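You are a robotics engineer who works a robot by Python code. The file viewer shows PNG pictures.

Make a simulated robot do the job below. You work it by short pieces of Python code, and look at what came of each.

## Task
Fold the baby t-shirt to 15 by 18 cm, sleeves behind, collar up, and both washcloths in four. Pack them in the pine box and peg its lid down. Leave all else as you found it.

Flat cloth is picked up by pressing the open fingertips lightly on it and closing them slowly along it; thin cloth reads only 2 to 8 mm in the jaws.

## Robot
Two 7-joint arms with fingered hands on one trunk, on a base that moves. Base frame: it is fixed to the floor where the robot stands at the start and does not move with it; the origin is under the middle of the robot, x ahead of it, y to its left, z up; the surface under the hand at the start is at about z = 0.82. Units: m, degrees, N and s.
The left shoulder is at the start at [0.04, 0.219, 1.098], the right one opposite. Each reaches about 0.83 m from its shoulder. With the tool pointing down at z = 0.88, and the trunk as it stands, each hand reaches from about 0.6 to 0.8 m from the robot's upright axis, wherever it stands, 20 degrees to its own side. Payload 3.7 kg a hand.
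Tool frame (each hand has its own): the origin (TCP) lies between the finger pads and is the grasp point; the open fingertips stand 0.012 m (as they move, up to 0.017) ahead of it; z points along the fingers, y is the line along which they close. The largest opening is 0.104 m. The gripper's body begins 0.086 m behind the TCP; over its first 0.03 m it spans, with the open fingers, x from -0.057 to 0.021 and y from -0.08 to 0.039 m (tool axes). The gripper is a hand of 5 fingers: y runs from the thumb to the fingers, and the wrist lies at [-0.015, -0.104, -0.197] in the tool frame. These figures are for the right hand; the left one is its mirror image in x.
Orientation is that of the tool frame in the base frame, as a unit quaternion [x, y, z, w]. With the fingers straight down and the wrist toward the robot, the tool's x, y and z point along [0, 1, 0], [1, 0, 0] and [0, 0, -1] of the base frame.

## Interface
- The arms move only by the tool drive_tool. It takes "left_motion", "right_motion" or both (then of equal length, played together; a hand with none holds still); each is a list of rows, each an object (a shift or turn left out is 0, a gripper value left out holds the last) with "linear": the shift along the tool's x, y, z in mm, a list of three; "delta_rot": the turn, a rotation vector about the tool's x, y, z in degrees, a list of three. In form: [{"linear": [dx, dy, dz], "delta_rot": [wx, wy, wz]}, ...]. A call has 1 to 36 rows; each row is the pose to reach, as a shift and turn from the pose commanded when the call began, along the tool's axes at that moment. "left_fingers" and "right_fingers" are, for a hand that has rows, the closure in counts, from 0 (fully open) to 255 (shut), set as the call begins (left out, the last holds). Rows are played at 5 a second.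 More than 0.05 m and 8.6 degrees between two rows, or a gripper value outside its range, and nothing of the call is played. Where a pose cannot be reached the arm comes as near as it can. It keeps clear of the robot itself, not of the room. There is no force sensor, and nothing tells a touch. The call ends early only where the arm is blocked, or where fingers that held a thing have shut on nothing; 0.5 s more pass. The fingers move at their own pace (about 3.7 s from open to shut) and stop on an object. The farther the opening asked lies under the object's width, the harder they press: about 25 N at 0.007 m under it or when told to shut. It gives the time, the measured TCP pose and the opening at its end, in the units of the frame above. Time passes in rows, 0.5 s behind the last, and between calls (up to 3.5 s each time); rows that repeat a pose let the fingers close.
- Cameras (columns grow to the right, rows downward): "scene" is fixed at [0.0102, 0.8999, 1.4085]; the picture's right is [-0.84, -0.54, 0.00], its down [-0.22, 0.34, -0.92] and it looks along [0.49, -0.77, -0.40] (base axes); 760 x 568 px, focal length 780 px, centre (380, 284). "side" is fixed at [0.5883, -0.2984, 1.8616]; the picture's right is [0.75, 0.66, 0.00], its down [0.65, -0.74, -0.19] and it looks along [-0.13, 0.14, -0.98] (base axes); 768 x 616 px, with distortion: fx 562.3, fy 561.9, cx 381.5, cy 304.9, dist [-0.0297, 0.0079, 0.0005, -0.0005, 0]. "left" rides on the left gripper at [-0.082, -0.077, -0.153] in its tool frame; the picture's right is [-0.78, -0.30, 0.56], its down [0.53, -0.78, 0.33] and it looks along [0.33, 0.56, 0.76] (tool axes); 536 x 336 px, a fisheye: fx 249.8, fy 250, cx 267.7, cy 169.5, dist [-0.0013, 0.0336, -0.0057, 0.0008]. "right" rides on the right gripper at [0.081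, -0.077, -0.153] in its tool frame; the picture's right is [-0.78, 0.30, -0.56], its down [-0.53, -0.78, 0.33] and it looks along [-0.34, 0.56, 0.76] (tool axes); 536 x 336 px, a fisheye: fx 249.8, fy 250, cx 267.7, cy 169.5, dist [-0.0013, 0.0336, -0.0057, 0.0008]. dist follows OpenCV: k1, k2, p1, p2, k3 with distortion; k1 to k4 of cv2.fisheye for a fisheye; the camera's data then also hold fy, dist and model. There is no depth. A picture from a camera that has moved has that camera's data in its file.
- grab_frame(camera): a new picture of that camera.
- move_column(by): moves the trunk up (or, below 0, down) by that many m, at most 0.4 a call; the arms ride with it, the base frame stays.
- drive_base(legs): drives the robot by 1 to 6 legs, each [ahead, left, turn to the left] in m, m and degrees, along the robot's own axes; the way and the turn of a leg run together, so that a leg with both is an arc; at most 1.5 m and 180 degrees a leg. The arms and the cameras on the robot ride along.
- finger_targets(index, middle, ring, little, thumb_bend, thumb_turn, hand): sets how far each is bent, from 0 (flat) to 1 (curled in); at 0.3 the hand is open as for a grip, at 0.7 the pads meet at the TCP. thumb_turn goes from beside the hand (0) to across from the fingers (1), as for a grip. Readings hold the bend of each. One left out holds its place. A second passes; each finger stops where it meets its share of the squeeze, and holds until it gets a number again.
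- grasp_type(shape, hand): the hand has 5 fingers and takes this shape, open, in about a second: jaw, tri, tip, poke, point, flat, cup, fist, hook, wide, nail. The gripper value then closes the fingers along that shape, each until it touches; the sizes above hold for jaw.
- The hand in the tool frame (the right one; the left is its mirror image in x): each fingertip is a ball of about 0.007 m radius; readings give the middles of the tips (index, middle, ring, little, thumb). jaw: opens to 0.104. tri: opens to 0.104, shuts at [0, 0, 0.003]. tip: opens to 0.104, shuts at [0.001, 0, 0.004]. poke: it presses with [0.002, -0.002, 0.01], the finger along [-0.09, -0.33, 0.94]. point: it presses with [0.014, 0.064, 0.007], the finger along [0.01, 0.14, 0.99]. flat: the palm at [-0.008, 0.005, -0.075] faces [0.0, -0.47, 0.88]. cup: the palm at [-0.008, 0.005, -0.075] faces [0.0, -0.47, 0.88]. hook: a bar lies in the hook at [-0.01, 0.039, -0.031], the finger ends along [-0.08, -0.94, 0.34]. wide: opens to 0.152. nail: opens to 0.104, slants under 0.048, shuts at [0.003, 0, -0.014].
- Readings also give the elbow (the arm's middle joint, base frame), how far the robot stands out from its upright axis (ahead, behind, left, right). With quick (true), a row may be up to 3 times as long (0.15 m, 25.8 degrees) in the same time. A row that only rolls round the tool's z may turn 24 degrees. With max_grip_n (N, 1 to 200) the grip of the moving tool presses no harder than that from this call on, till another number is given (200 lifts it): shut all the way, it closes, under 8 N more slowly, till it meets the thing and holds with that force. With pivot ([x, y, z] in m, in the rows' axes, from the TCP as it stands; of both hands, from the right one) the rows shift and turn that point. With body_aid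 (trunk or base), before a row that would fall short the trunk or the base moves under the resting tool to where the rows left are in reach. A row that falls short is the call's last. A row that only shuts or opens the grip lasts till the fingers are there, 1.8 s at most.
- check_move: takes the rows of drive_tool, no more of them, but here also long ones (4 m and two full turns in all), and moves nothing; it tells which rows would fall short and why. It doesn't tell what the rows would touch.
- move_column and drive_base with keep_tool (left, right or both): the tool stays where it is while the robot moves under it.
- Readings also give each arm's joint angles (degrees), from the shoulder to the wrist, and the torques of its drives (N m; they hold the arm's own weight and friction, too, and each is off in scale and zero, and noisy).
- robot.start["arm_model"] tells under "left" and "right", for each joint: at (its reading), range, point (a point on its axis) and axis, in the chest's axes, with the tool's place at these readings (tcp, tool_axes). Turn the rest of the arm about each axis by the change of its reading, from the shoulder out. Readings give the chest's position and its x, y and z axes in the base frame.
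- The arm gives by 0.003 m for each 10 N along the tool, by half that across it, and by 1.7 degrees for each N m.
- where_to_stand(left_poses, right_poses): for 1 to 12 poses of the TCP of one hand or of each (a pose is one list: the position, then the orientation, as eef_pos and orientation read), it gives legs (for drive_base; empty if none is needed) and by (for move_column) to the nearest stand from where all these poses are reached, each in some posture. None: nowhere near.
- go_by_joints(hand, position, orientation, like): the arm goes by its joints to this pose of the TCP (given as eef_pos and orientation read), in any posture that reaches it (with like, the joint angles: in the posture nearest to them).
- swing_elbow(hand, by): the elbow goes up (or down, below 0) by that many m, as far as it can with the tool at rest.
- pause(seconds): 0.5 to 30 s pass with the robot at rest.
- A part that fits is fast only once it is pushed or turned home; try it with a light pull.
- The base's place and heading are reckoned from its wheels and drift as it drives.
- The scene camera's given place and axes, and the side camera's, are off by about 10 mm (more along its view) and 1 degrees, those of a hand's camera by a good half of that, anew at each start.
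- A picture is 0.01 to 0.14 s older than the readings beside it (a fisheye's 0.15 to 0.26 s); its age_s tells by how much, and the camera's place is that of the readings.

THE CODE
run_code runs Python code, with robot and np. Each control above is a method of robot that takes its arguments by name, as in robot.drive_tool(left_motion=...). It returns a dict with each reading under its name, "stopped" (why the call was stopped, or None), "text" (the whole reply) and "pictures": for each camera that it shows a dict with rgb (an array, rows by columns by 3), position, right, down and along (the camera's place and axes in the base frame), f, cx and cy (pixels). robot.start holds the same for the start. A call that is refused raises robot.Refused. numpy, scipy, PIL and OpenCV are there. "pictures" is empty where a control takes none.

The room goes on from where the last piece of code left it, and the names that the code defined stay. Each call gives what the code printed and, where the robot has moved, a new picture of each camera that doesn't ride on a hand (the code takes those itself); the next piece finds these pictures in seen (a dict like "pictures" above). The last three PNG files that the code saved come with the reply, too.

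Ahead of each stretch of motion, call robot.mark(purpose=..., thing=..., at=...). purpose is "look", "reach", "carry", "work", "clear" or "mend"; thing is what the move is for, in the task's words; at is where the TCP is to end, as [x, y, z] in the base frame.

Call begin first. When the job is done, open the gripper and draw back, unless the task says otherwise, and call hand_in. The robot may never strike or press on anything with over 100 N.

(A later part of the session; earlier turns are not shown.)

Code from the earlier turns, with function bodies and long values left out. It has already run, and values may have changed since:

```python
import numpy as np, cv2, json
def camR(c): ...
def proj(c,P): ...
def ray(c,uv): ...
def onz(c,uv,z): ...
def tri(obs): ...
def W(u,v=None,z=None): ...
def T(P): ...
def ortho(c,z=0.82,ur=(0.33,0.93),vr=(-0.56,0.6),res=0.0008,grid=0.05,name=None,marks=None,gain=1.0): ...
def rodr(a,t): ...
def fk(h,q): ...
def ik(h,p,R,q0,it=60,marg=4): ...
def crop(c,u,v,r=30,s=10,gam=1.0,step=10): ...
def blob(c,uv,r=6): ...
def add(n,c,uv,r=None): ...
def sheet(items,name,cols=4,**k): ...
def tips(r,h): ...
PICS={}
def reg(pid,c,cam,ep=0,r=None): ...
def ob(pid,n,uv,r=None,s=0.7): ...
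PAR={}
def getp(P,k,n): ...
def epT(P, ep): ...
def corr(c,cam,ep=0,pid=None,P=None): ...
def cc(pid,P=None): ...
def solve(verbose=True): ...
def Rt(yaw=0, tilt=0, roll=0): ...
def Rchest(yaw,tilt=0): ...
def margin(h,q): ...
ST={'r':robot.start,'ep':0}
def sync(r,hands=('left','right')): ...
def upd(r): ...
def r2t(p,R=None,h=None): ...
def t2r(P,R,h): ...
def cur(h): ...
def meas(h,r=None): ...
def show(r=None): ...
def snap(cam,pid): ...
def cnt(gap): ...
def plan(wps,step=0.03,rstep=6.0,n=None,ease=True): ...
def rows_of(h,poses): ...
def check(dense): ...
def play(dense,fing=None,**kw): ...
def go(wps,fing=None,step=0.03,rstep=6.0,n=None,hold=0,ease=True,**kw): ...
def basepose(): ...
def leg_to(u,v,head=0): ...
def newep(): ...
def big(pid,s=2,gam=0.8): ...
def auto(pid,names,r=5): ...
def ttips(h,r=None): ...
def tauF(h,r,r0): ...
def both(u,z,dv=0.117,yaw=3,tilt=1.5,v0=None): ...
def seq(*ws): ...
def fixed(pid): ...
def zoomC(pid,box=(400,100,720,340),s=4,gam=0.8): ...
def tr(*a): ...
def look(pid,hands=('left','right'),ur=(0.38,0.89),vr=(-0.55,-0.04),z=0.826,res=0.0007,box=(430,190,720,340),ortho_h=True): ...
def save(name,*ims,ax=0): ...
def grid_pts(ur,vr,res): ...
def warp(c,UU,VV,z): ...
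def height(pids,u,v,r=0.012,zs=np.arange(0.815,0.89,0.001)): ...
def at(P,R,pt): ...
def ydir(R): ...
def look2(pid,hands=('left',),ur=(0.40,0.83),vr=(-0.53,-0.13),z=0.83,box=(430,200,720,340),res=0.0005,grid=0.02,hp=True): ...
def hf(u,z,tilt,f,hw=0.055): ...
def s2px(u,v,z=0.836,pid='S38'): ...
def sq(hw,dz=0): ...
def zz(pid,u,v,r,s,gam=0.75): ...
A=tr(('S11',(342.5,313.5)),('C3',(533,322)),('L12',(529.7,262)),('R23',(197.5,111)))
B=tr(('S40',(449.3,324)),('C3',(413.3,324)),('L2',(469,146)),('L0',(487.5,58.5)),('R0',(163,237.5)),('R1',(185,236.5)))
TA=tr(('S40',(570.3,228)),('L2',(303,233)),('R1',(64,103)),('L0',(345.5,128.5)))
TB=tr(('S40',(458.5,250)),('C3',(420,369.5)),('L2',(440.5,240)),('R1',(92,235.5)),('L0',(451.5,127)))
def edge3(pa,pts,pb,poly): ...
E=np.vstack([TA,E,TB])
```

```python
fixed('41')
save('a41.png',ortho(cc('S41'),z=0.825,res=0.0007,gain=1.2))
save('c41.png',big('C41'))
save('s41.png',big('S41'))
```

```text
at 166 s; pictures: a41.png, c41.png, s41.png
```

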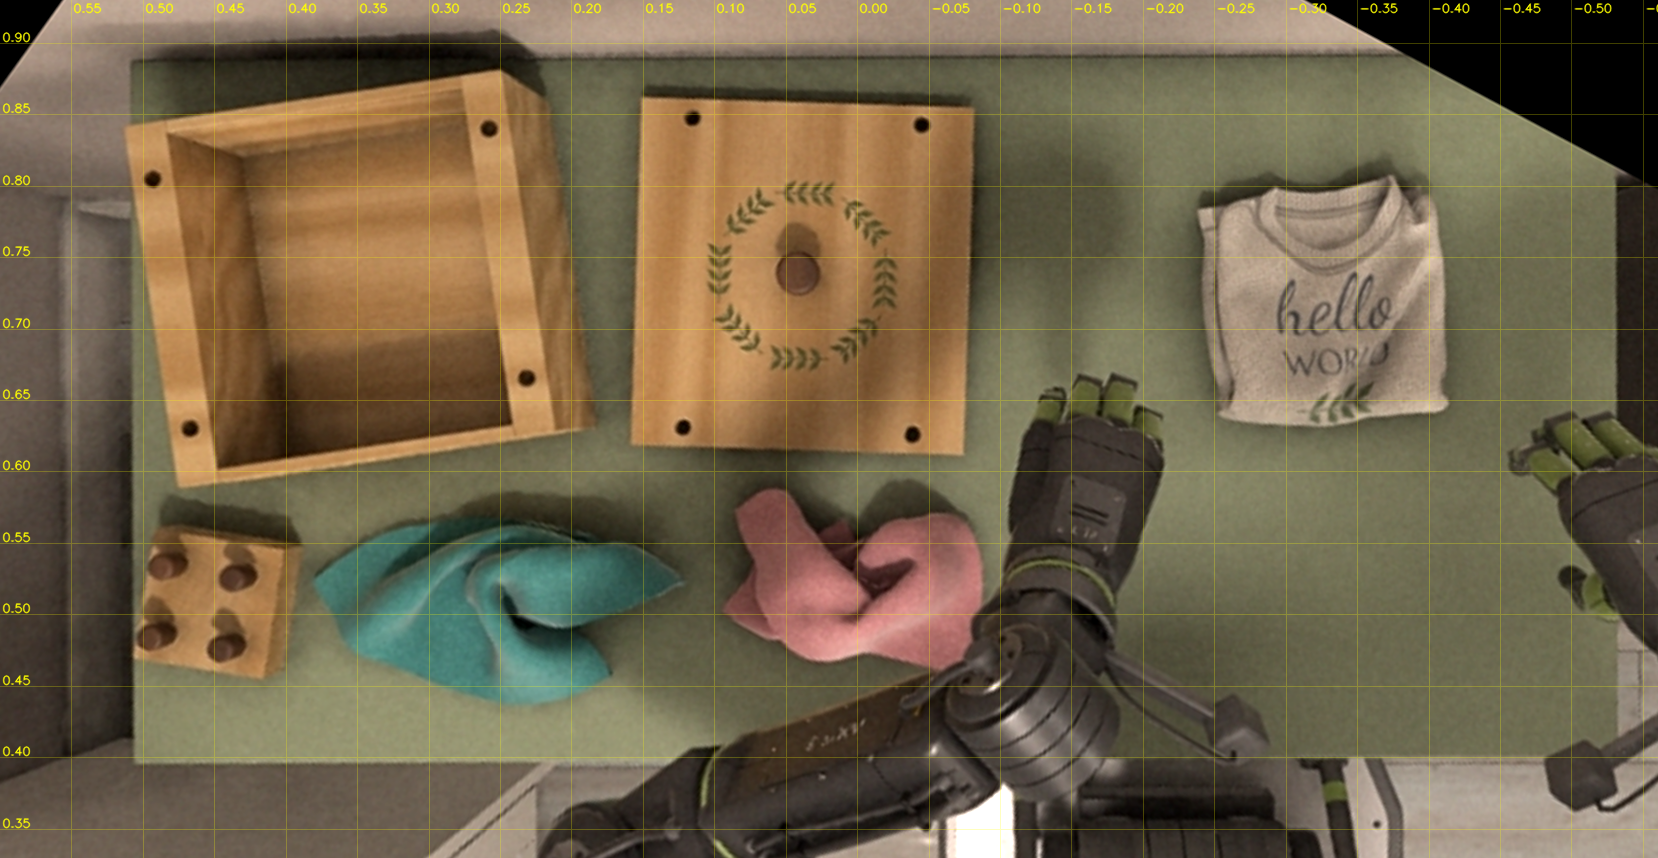

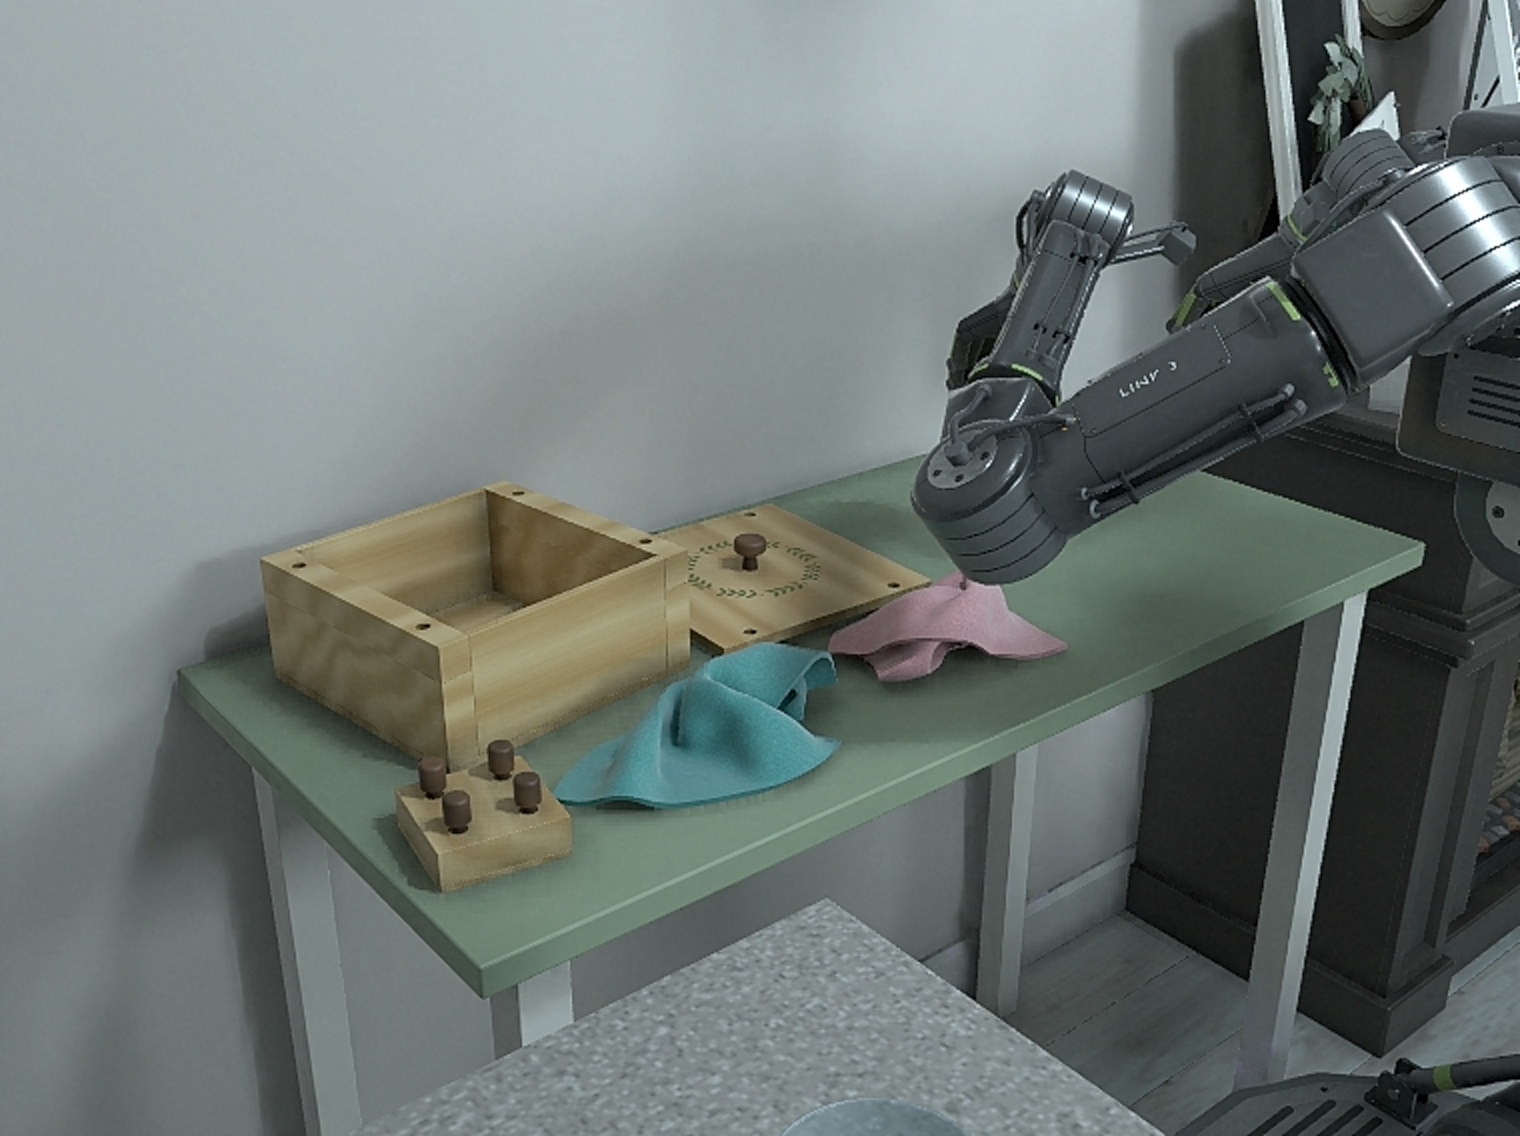

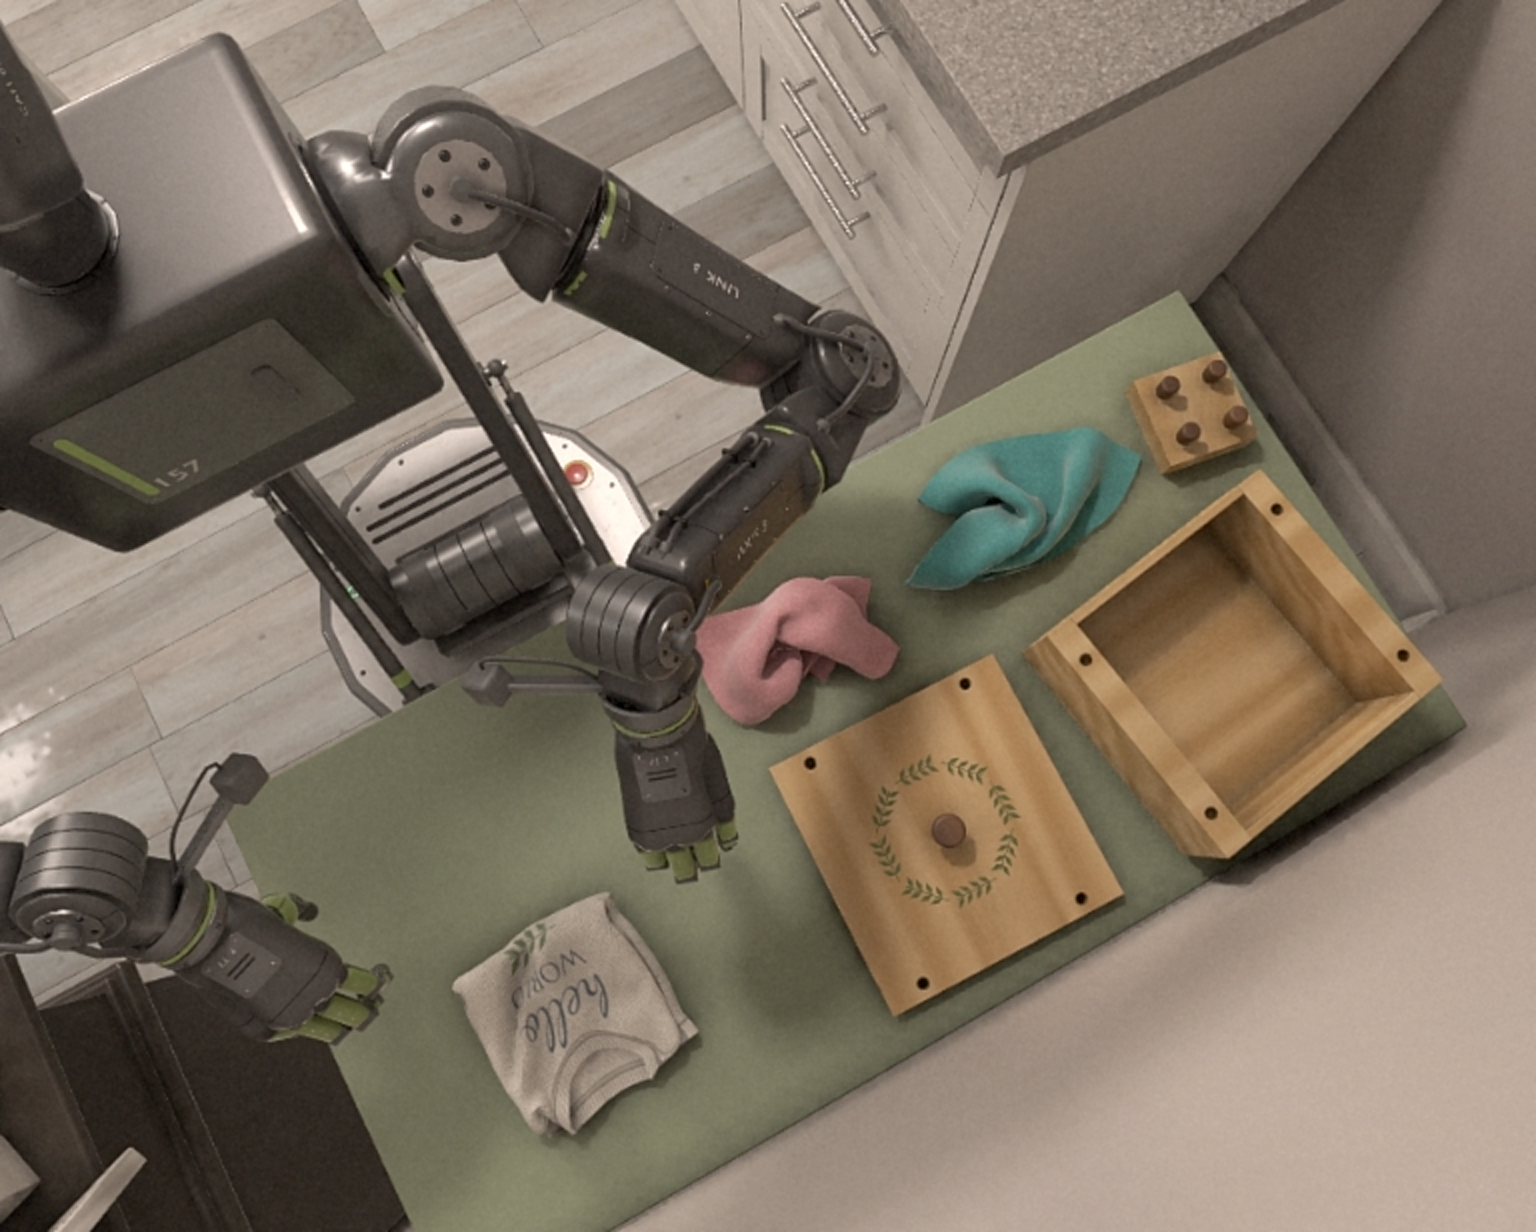

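```python
robot.mark(purpose='reach',thing='pink washcloth',at=W(0.47,0.15,0.97).tolist())
r=upd(robot.swing_elbow(hand='left',by=0.10)); sync(r); print(r['text'][:300])
r=upd(robot.drive_base(legs=[leg_to(0.03,0.01,0)])); newep(); sync(r); show()
fixed('42'); snap('left','L42'); snap('right','R42')
save('h42.png',big('L42'),big('R42'))
print(r['left_elbow'] if 'left_elbow' in r else list(r.keys()))
```

```text
t: 167.7
left_eef_pos: [0.512, -0.3533, 0.9725]
left_orientation: [0.903, 0.43, 0.0, 0.002]
left_finger_gap: 0.0598
left_shape: jaw
left_bend: [0.47, 0.47, 0.47, 0.47, 0.47, 1.0]
left_fingertips: [[-0.0067, 0.0366, 0.0039], [0.0107, 0.0371, 0.0044], [0.0262, 0.0365, 0.0], [0.0419, 0.0399, -0.0115], 
t 170.3 stopped None chest [0.0357, 0.0007, 1.1981] base [0.0308, -0.0009, -19.1]
left at [0.4827 0.1537 0.9707] cmd [0.4827 0.1537 0.9707] gap 0.0598 q [68.0, 50.0, -71.0, 125.0, 51.0, -76.0, 53.0] tau [10.63, -0.1, 7.29, 0.89, -0.61, 0.56, 0.09]
right at [ 0.4634 -0.1165  0.9707] cmd [ 0.4634 -0.1165  0.9707] gap 0.0591 q [81.0, 54.0, -87.0, 129.0, 51.0, -70.0, 61.0] tau [12.1, 0.01, 4.57, -0.4, -0.36, 0.33, -0.07]
[0.411, 0.3479, 1.125]
at 170 s; pictures: scene, side, h42.png
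```

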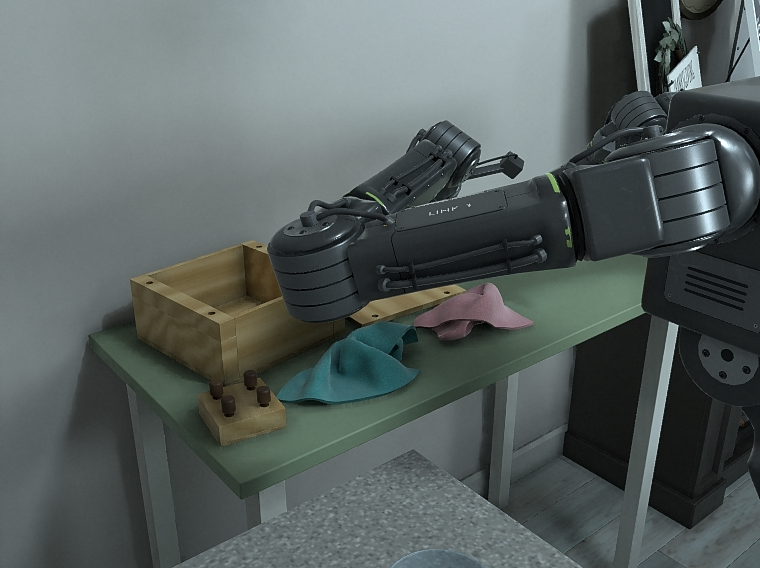

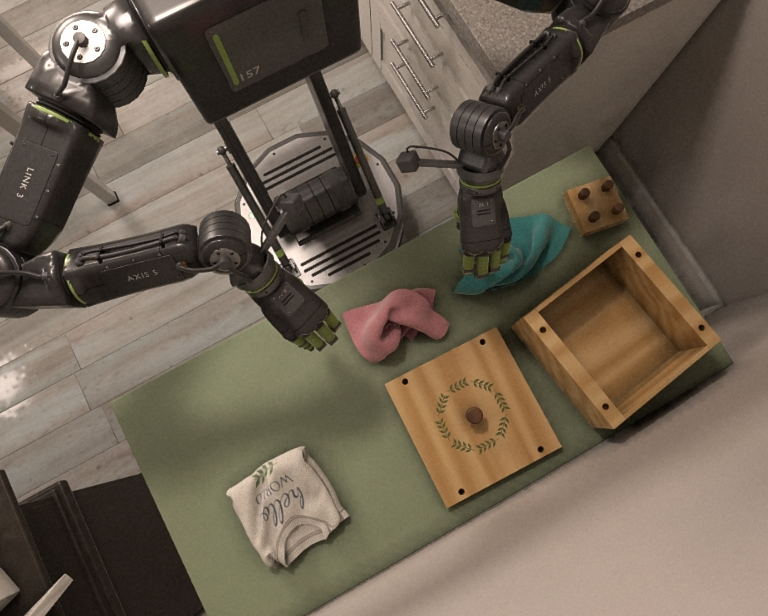

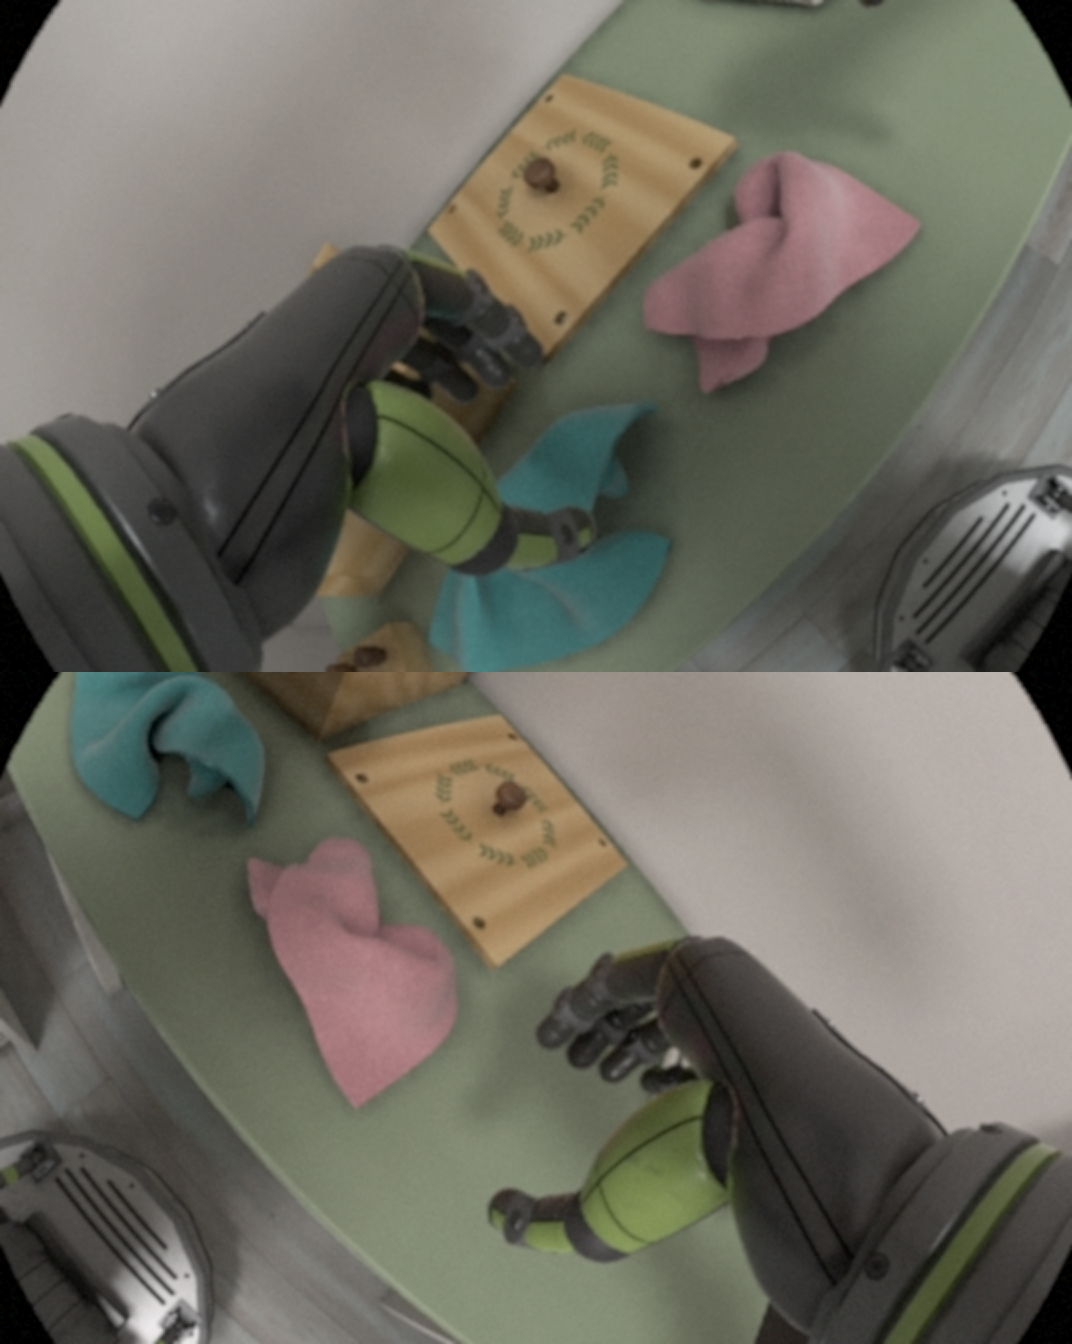

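```python
for n,uv in [('lNL',(560/2,318/2)),('lNR',(696/2,163/2)),('lFR',(549/2,98/2))]: print(ob('L42',n,uv,r=3))
for n,uv in [('lNL',(362/2,(778-672)/2)),('lNR',(479/2,(923-672)/2)),('lFL',(511/2,(737-672)/2))]: print(ob('R42',n,uv,r=3))
solve(False); print(PAR[('ep',ST['ep'])], PAR[('ep',3)]); show()
kw=dict(ur=(0.42,0.63),vr=(-0.12,0.14),res=0.0004,z=0.826,grid=0.02,gain=1.4,marks=[(0.4594,-0.0802),(0.5728,0.0858),(0.504,0.093)])
save('a42.png',ortho(cc('S42'),**kw),ortho(cc('L42'),**kw),ortho(cc('R42'),**kw),ax=1)
save('c42.png',zoomC('42',(400,270,550,350),8))
```

```text
[279.4018 158.7159]
[347.5809  81.2423]
[274.0325  48.8695]
[180.1308  52.571 ]
[239.3591 125.4933]
[255.593   31.7395]
[ 0.0032 -0.0021 -0.0115] [-0.0004  0.0047 -0.0071]
t 170.3 stopped None chest [0.0357, 0.0007, 1.1981] base [0.0308, -0.0009, -19.1]
left at [0.4867 0.1456 0.9708] cmd [0.4867 0.1456 0.9708] gap 0.0598 q [68.0, 50.0, -71.0, 125.0, 51.0, -76.0, 53.0] tau [10.63, -0.1, 7.29, 0.89, -0.61, 0.56, 0.09]
right at [ 0.4663 -0.1245  0.9707] cmd [ 0.4663 -0.1245  0.9707] gap 0.0591 q [81.0, 54.0, -87.0, 129.0, 51.0, -70.0, 61.0] tau [12.1, 0.01, 4.57, -0.4, -0.36, 0.33, -0.07]
at 170 s; pictures: a42.png, c42.png
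```

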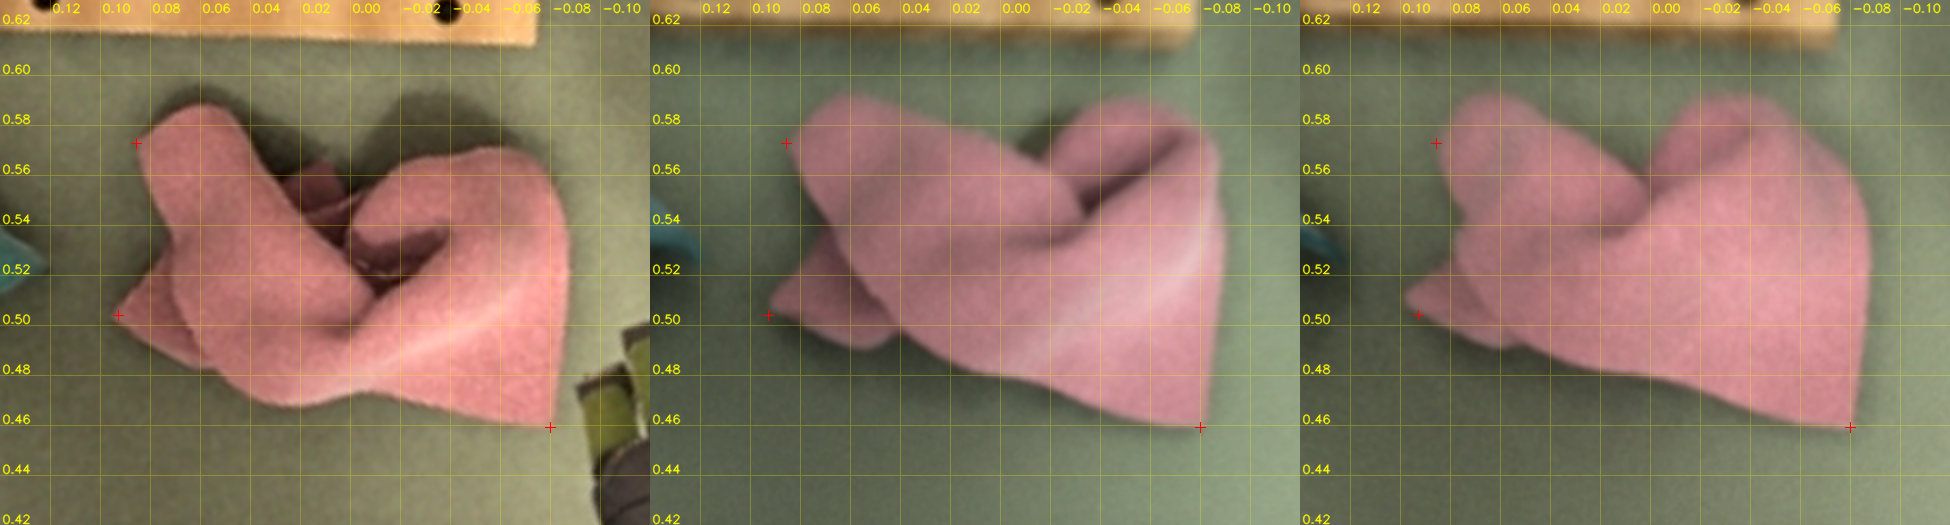

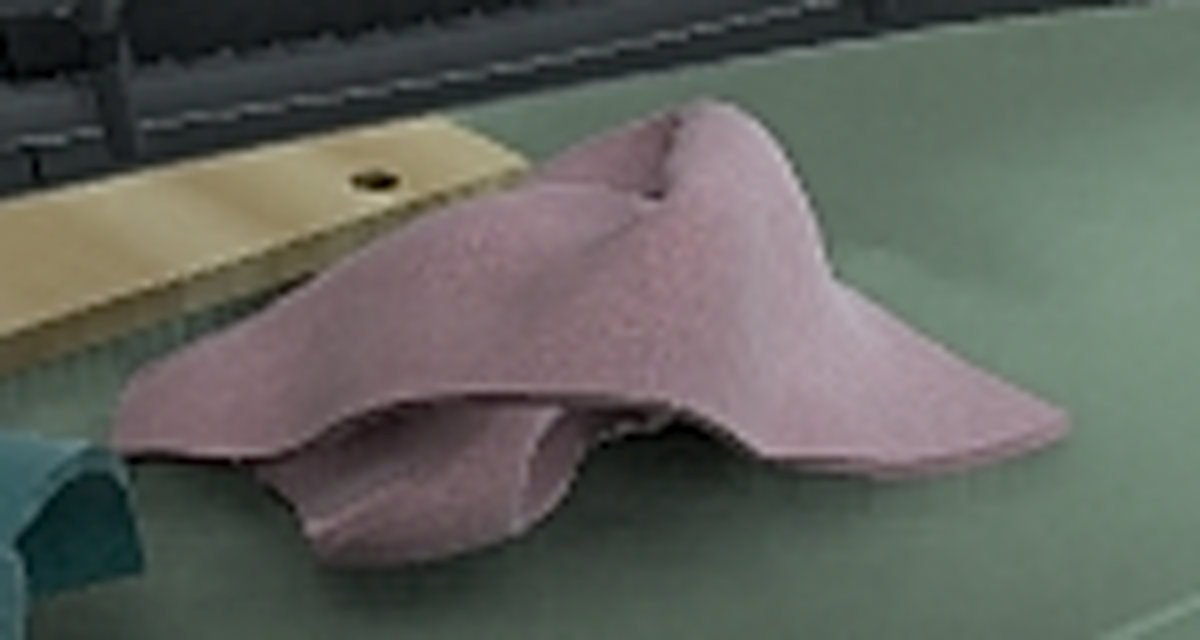

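```python
pA=np.array([0.4597,-0.0805]); pB=np.array([0.5728,0.0850])
def dirv(y): return np.array([np.cos(np.radians(y)),np.sin(np.radians(y))])
RA=Rt(39,2); RB=Rt(-92,2)
gA=pA+dirv(39)*0.026; gB=pB+np.array([-0.008,0])+dirv(-92)*0.022
print(gA,gB)
wp={'left':[((0.545,0.085,0.935),Rt(-72,2)),((*gB,0.885),RB)],'right':[((0.475,-0.085,0.93),Rt(33,2)),((*gA,0.875),RA)]}
d=plan(wp,0.03,7.5); print(len(d['left'])); print(check(d))
```

```text
[ 0.4799 -0.0641] [0.564 0.063]
13
every row is in reach
left fingertips at the last pose, as now bent (base frame): [[0.531, -0.156, 0.884], [0.547, -0.162, 0.884], [0.561, -0.168, 0.888], [0.575, -0.176, 0.9], [0.563, -0.088, 0.882]]
right fingertips at the last pose, as now bent (base frame): [[0.463, -0.197, 0.87], [0.469, -0.213, 0.87], [0.474, -0.228, 0.874], [0.478, -0.243, 0.885], [0.395, -0.228, 0.868]]
at 170 s; pictures: scene, side
```

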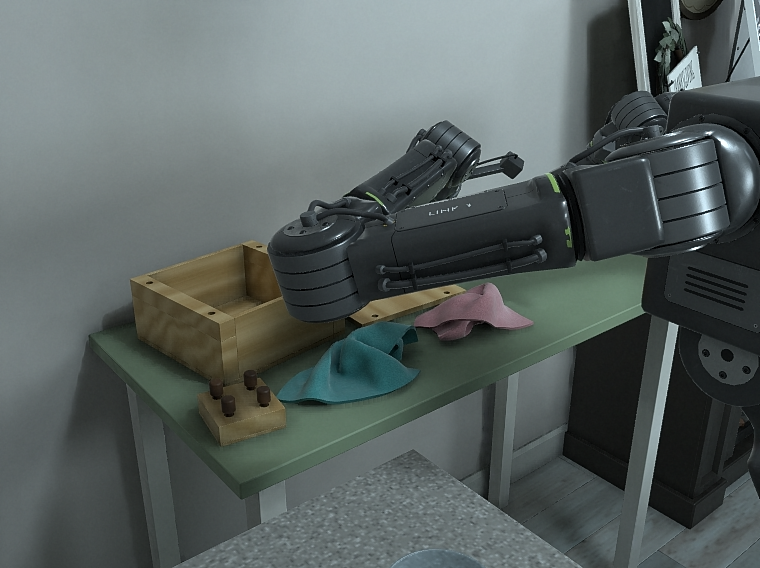

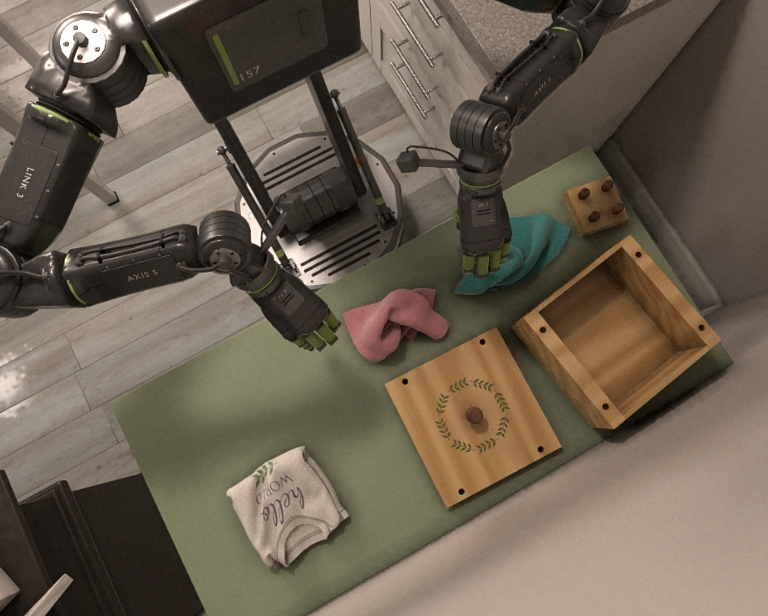

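```python
robot.mark(purpose='reach',thing='pink washcloth',at=W(*gB,0.835).tolist())
r=play(d,fing={'left':cnt(0.028),'right':cnt(0.028)}); show(); rfree=r
print(T(np.array(r['left_elbow'])),T(np.array(r['right_elbow'])))
look2('43',('left','right'),ur=(0.42,0.63),vr=(-0.12,0.14),z=0.826,box=None,res=0.0004)
print(ttips('left'),ttips('right'))
```

```text
t 173.4 stopped None chest [0.0364, -0.0009, 1.1979] base [0.0308, -0.0009, -19.1]
left at [0.5642 0.0615 0.8855] cmd [0.564 0.063 0.885] gap 0.0271 q [66.0, 26.0, -70.0, 71.0, 99.0, -67.0, -58.0] tau [15.13, -0.56, 7.07, 2.68, 0.46, 0.49, 0.23]
right at [ 0.48   -0.0657  0.8748] cmd [ 0.4799 -0.0641  0.875 ] gap 0.0285 q [71.0, 45.0, -94.0, 116.0, 42.0, -50.0, 47.0] tau [13.0, 0.24, 4.71, 1.0, -0.28, 0.5, -0.02]
[0.3384 0.355  1.0857] [ 0.3014 -0.414   1.1209]
[[0.5572 0.0399 0.8823]
 [0.5741 0.0399 0.8826]
 [0.5902 0.0395 0.8863]
 [0.6067 0.0362 0.8982]
 [0.5654 0.0832 0.8814]] [[ 0.4928 -0.0473  0.8712]
 [ 0.5035 -0.0615  0.8727]
 [ 0.5134 -0.074   0.8756]
 [ 0.5255 -0.0848  0.8879]
 [ 0.4622 -0.0794  0.8712]]
at 173 s; pictures: scene, side, a43.png, h43.png
```

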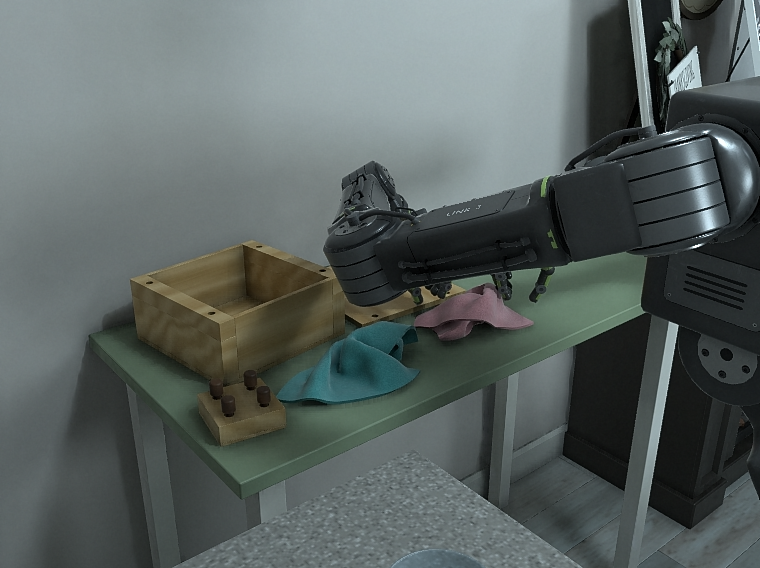

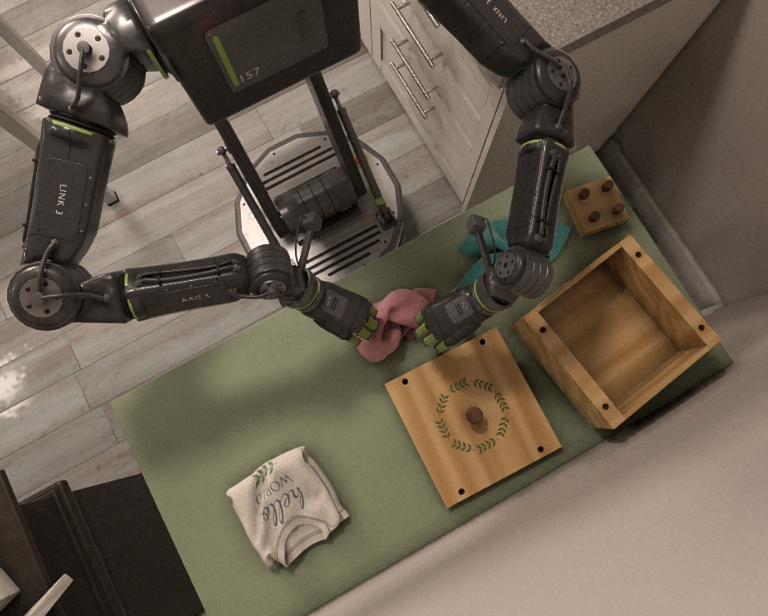

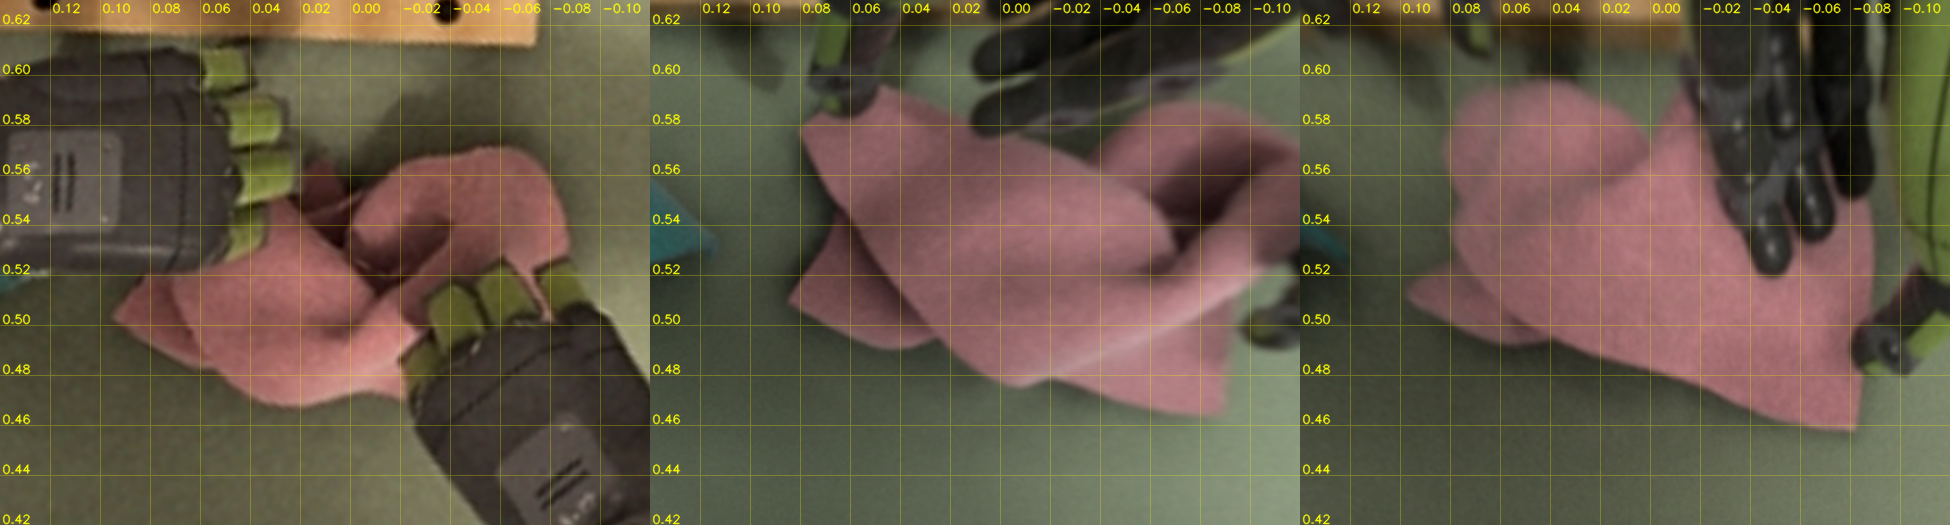

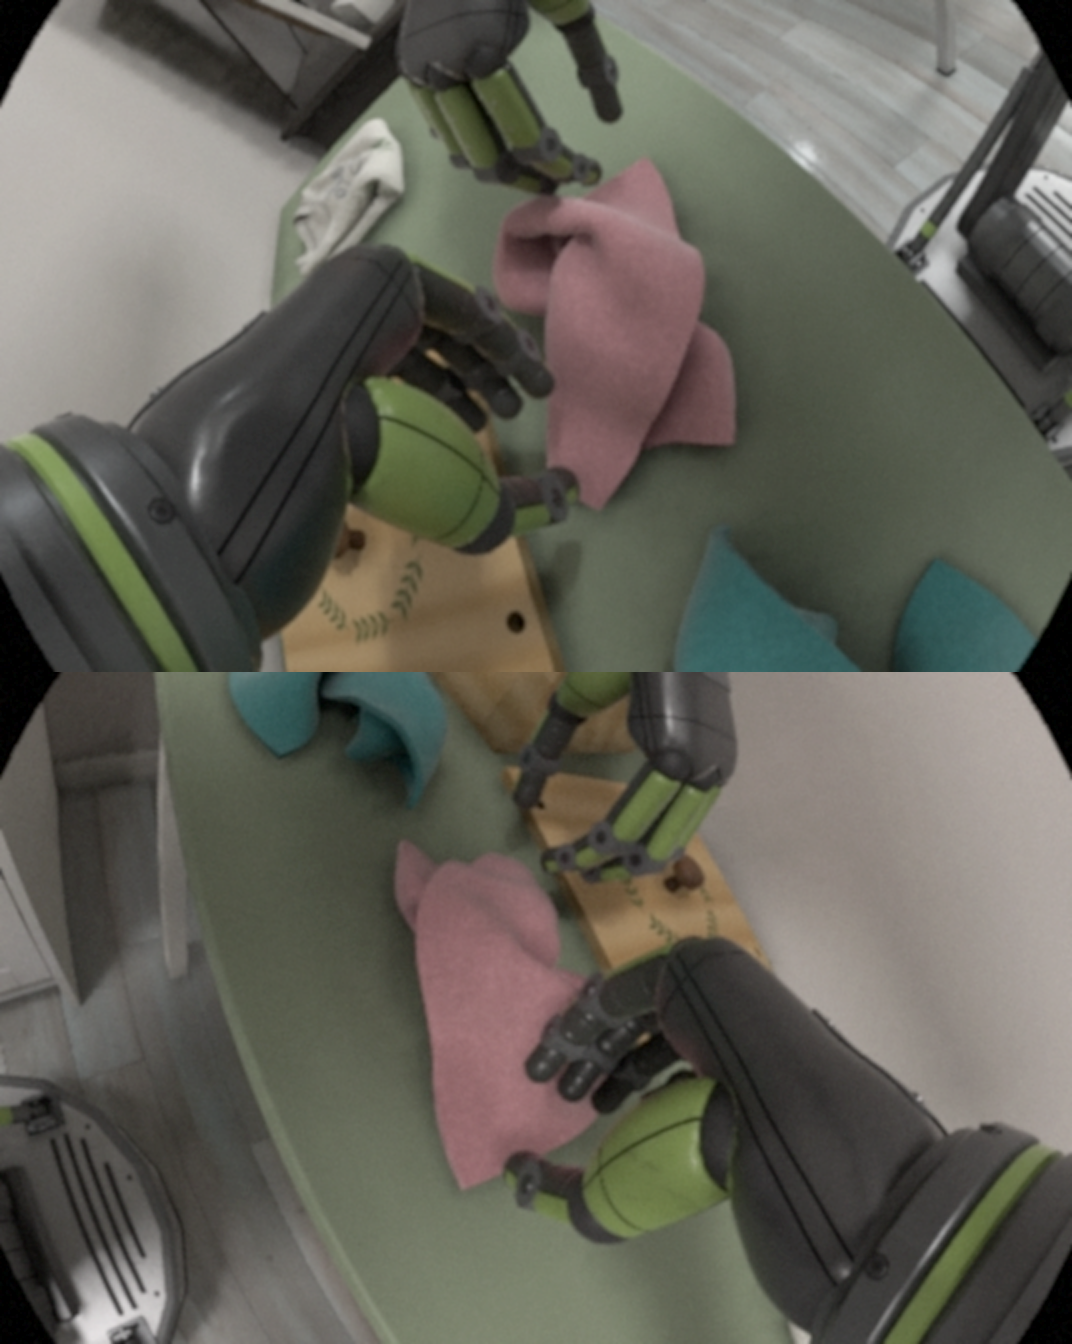

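```python
print(T(onz(cc('L43'),blob(PICS['L43']['c'],(515/2,621/2),5),0.8328)))
gB=np.array([0.570,0.0635]); gA=np.array([0.4785,-0.0640])
r=go({'left':[((*gB,0.8335),RB)],'right':[((*gA,0.8315),RA)]},n=5); show()
print(tauF('left',r,rfree),tauF('right',r,rfree))
look2('44',('left','right'),ur=(0.42,0.63),vr=(-0.12,0.14),z=0.826,box=None,res=0.0004)
```

```text
[0.6366 0.1151 0.8328]
t 174.9 stopped None chest [0.0338, -0.0002, 1.1985] base [0.0307, -0.0008, -19.1]
left at [0.5698 0.0605 0.8398] cmd [0.57   0.0635 0.8335] gap 0.0276 q [63.0, 23.0, -72.0, 63.0, 100.0, -64.0, -64.0] tau [11.38, -0.25, 3.16, 0.22, -0.83, 0.3, -0.01]
right at [ 0.4788 -0.0649  0.8347] cmd [ 0.4785 -0.064   0.8315] gap 0.029 q [66.0, 43.0, -95.0, 112.0, 37.0, -47.0, 47.0] tau [10.77, 0.44, 2.72, 0.1, 0.13, 0.16, -0.1]
[-3.0852  1.0167 11.2661] [-0.3211 -0.3933  5.792 ]
at 175 s; pictures: scene, side, a44.png, h44.png
```

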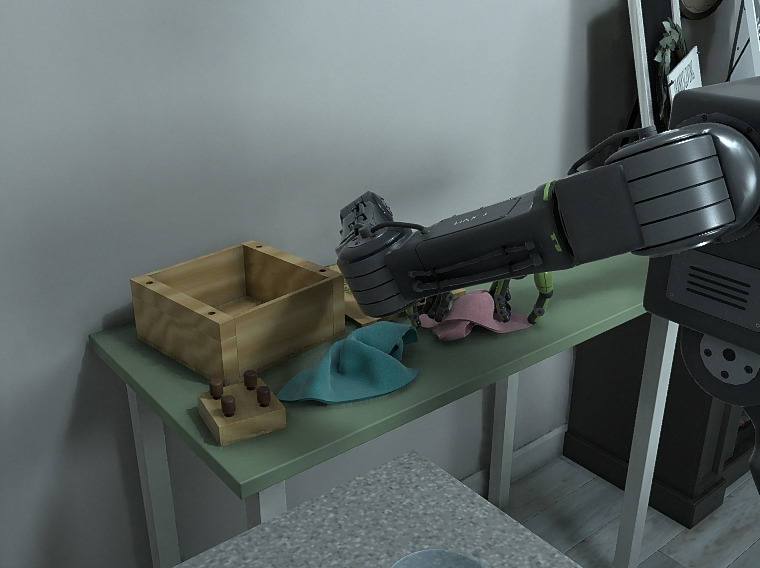

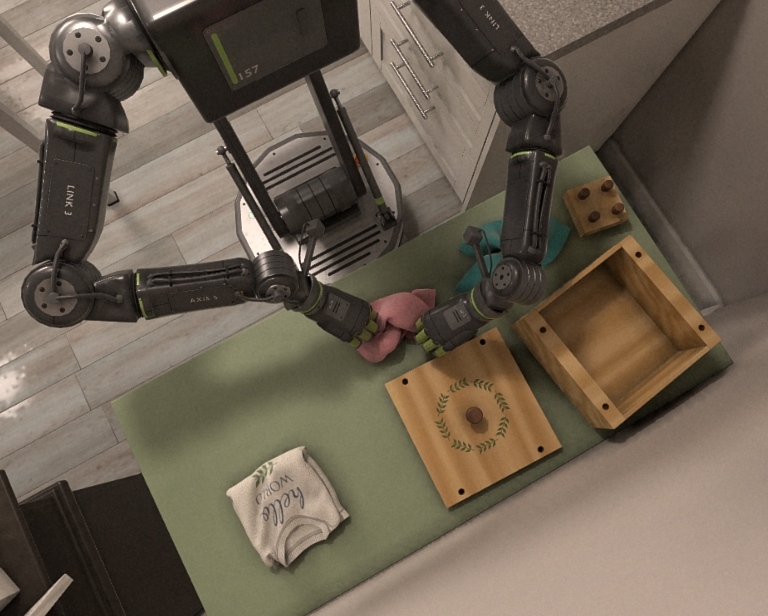

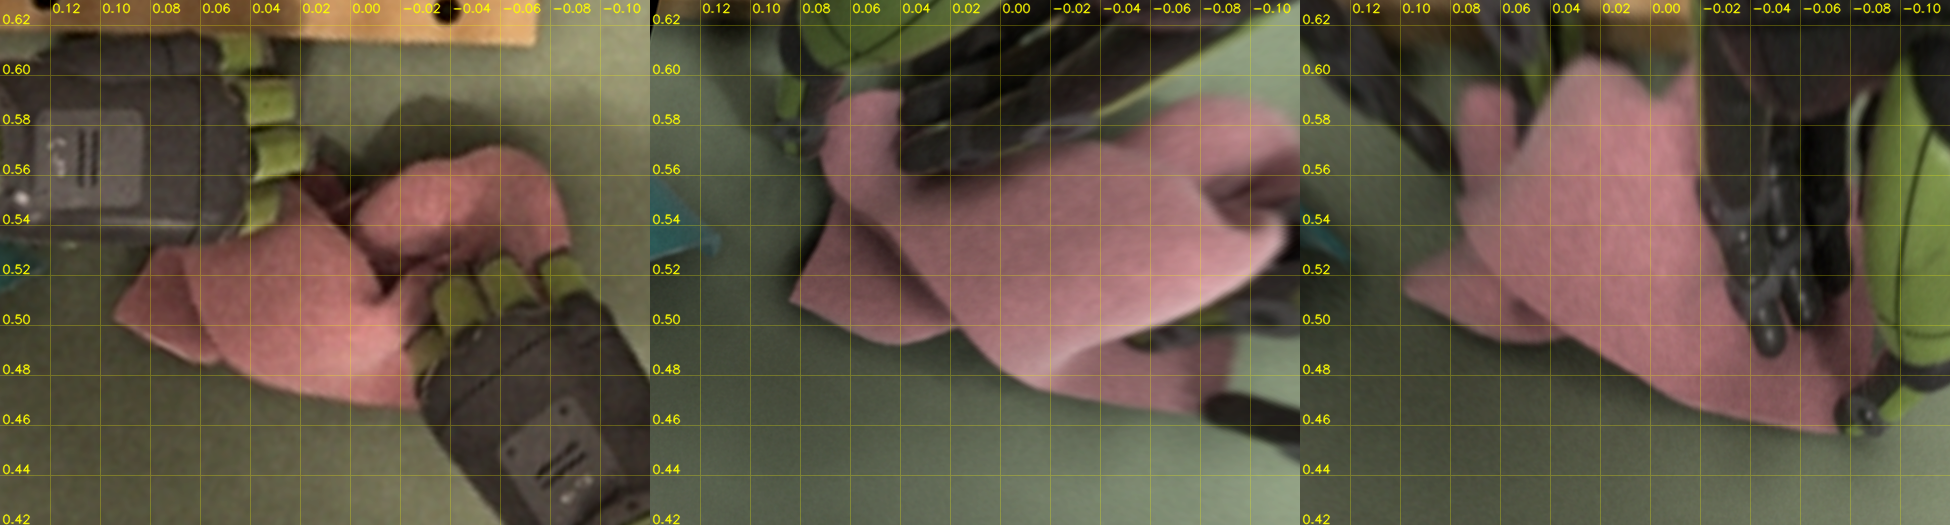

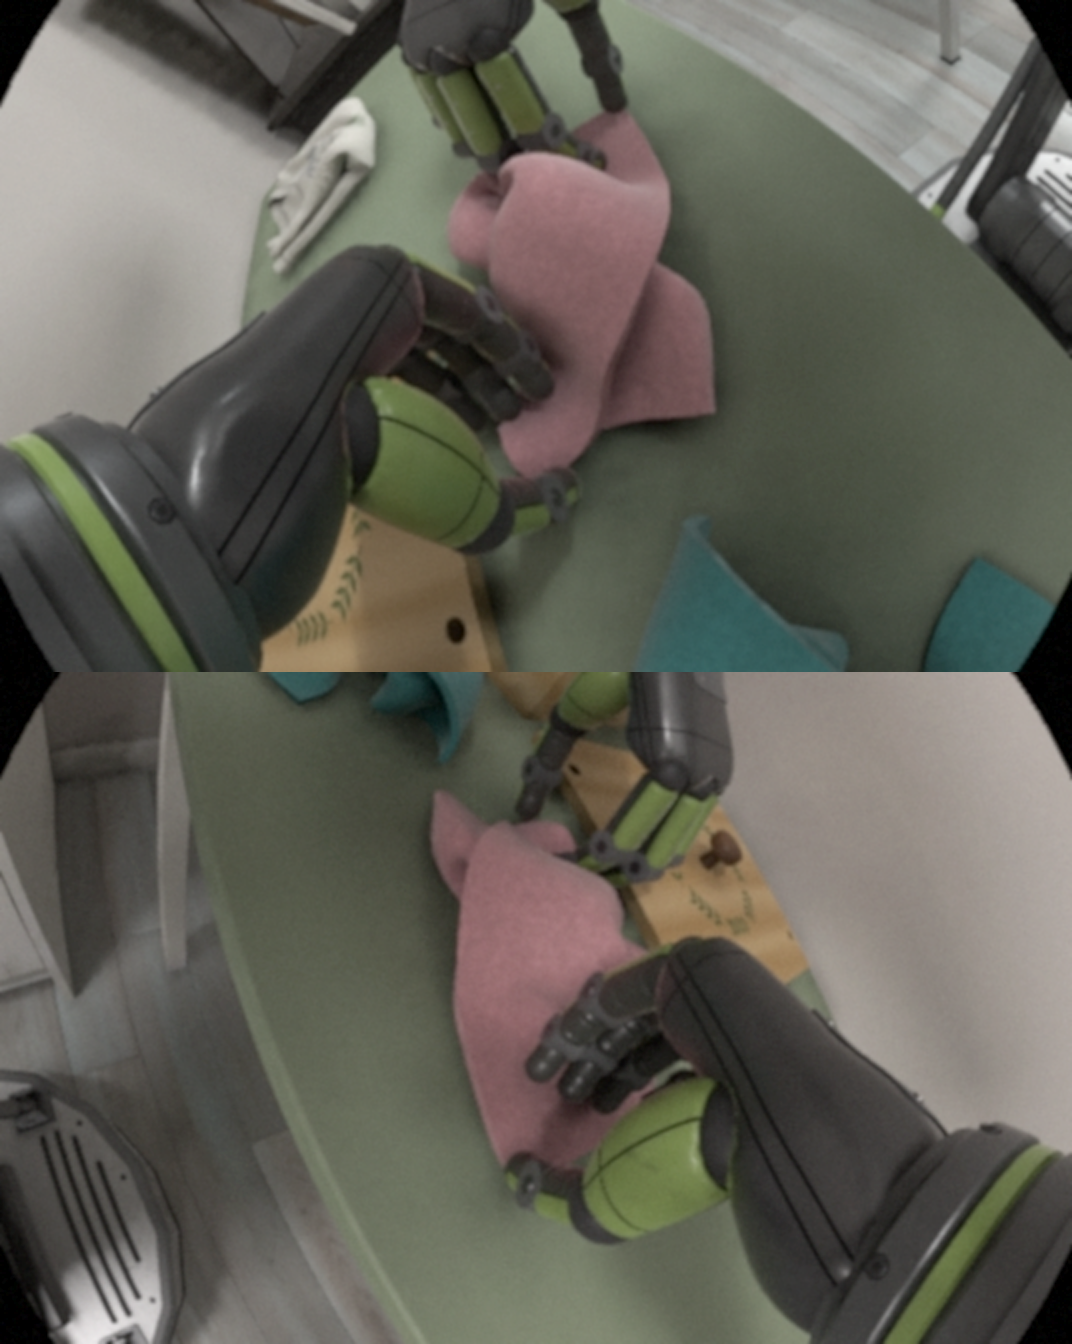

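```python
save('c44.png',zoomC('44',(400,275,560,350),9))
imR=cv2.resize(PICS['R44']['c']['rgb'][20:130,200:340],None,fx=7,fy=7,interpolation=cv2.INTER_CUBIC)
imL=cv2.resize(PICS['L44']['c']['rgb'][170:280,210:350],None,fx=7,fy=7,interpolation=cv2.INTER_CUBIC)
save('z44.png',np.clip(imR*1.5,0,255).astype(np.uint8),np.clip(imL*1.5,0,255).astype(np.uint8),ax=1)
print(ttips('left'))
```

```text
[[0.5629 0.0407 0.8365]
 [0.5796 0.0392 0.8379]
 [0.5958 0.0385 0.8408]
 [0.6123 0.0353 0.8527]
 [0.5709 0.0821 0.8356]]
at 175 s; pictures: c44.png, z44.png
```

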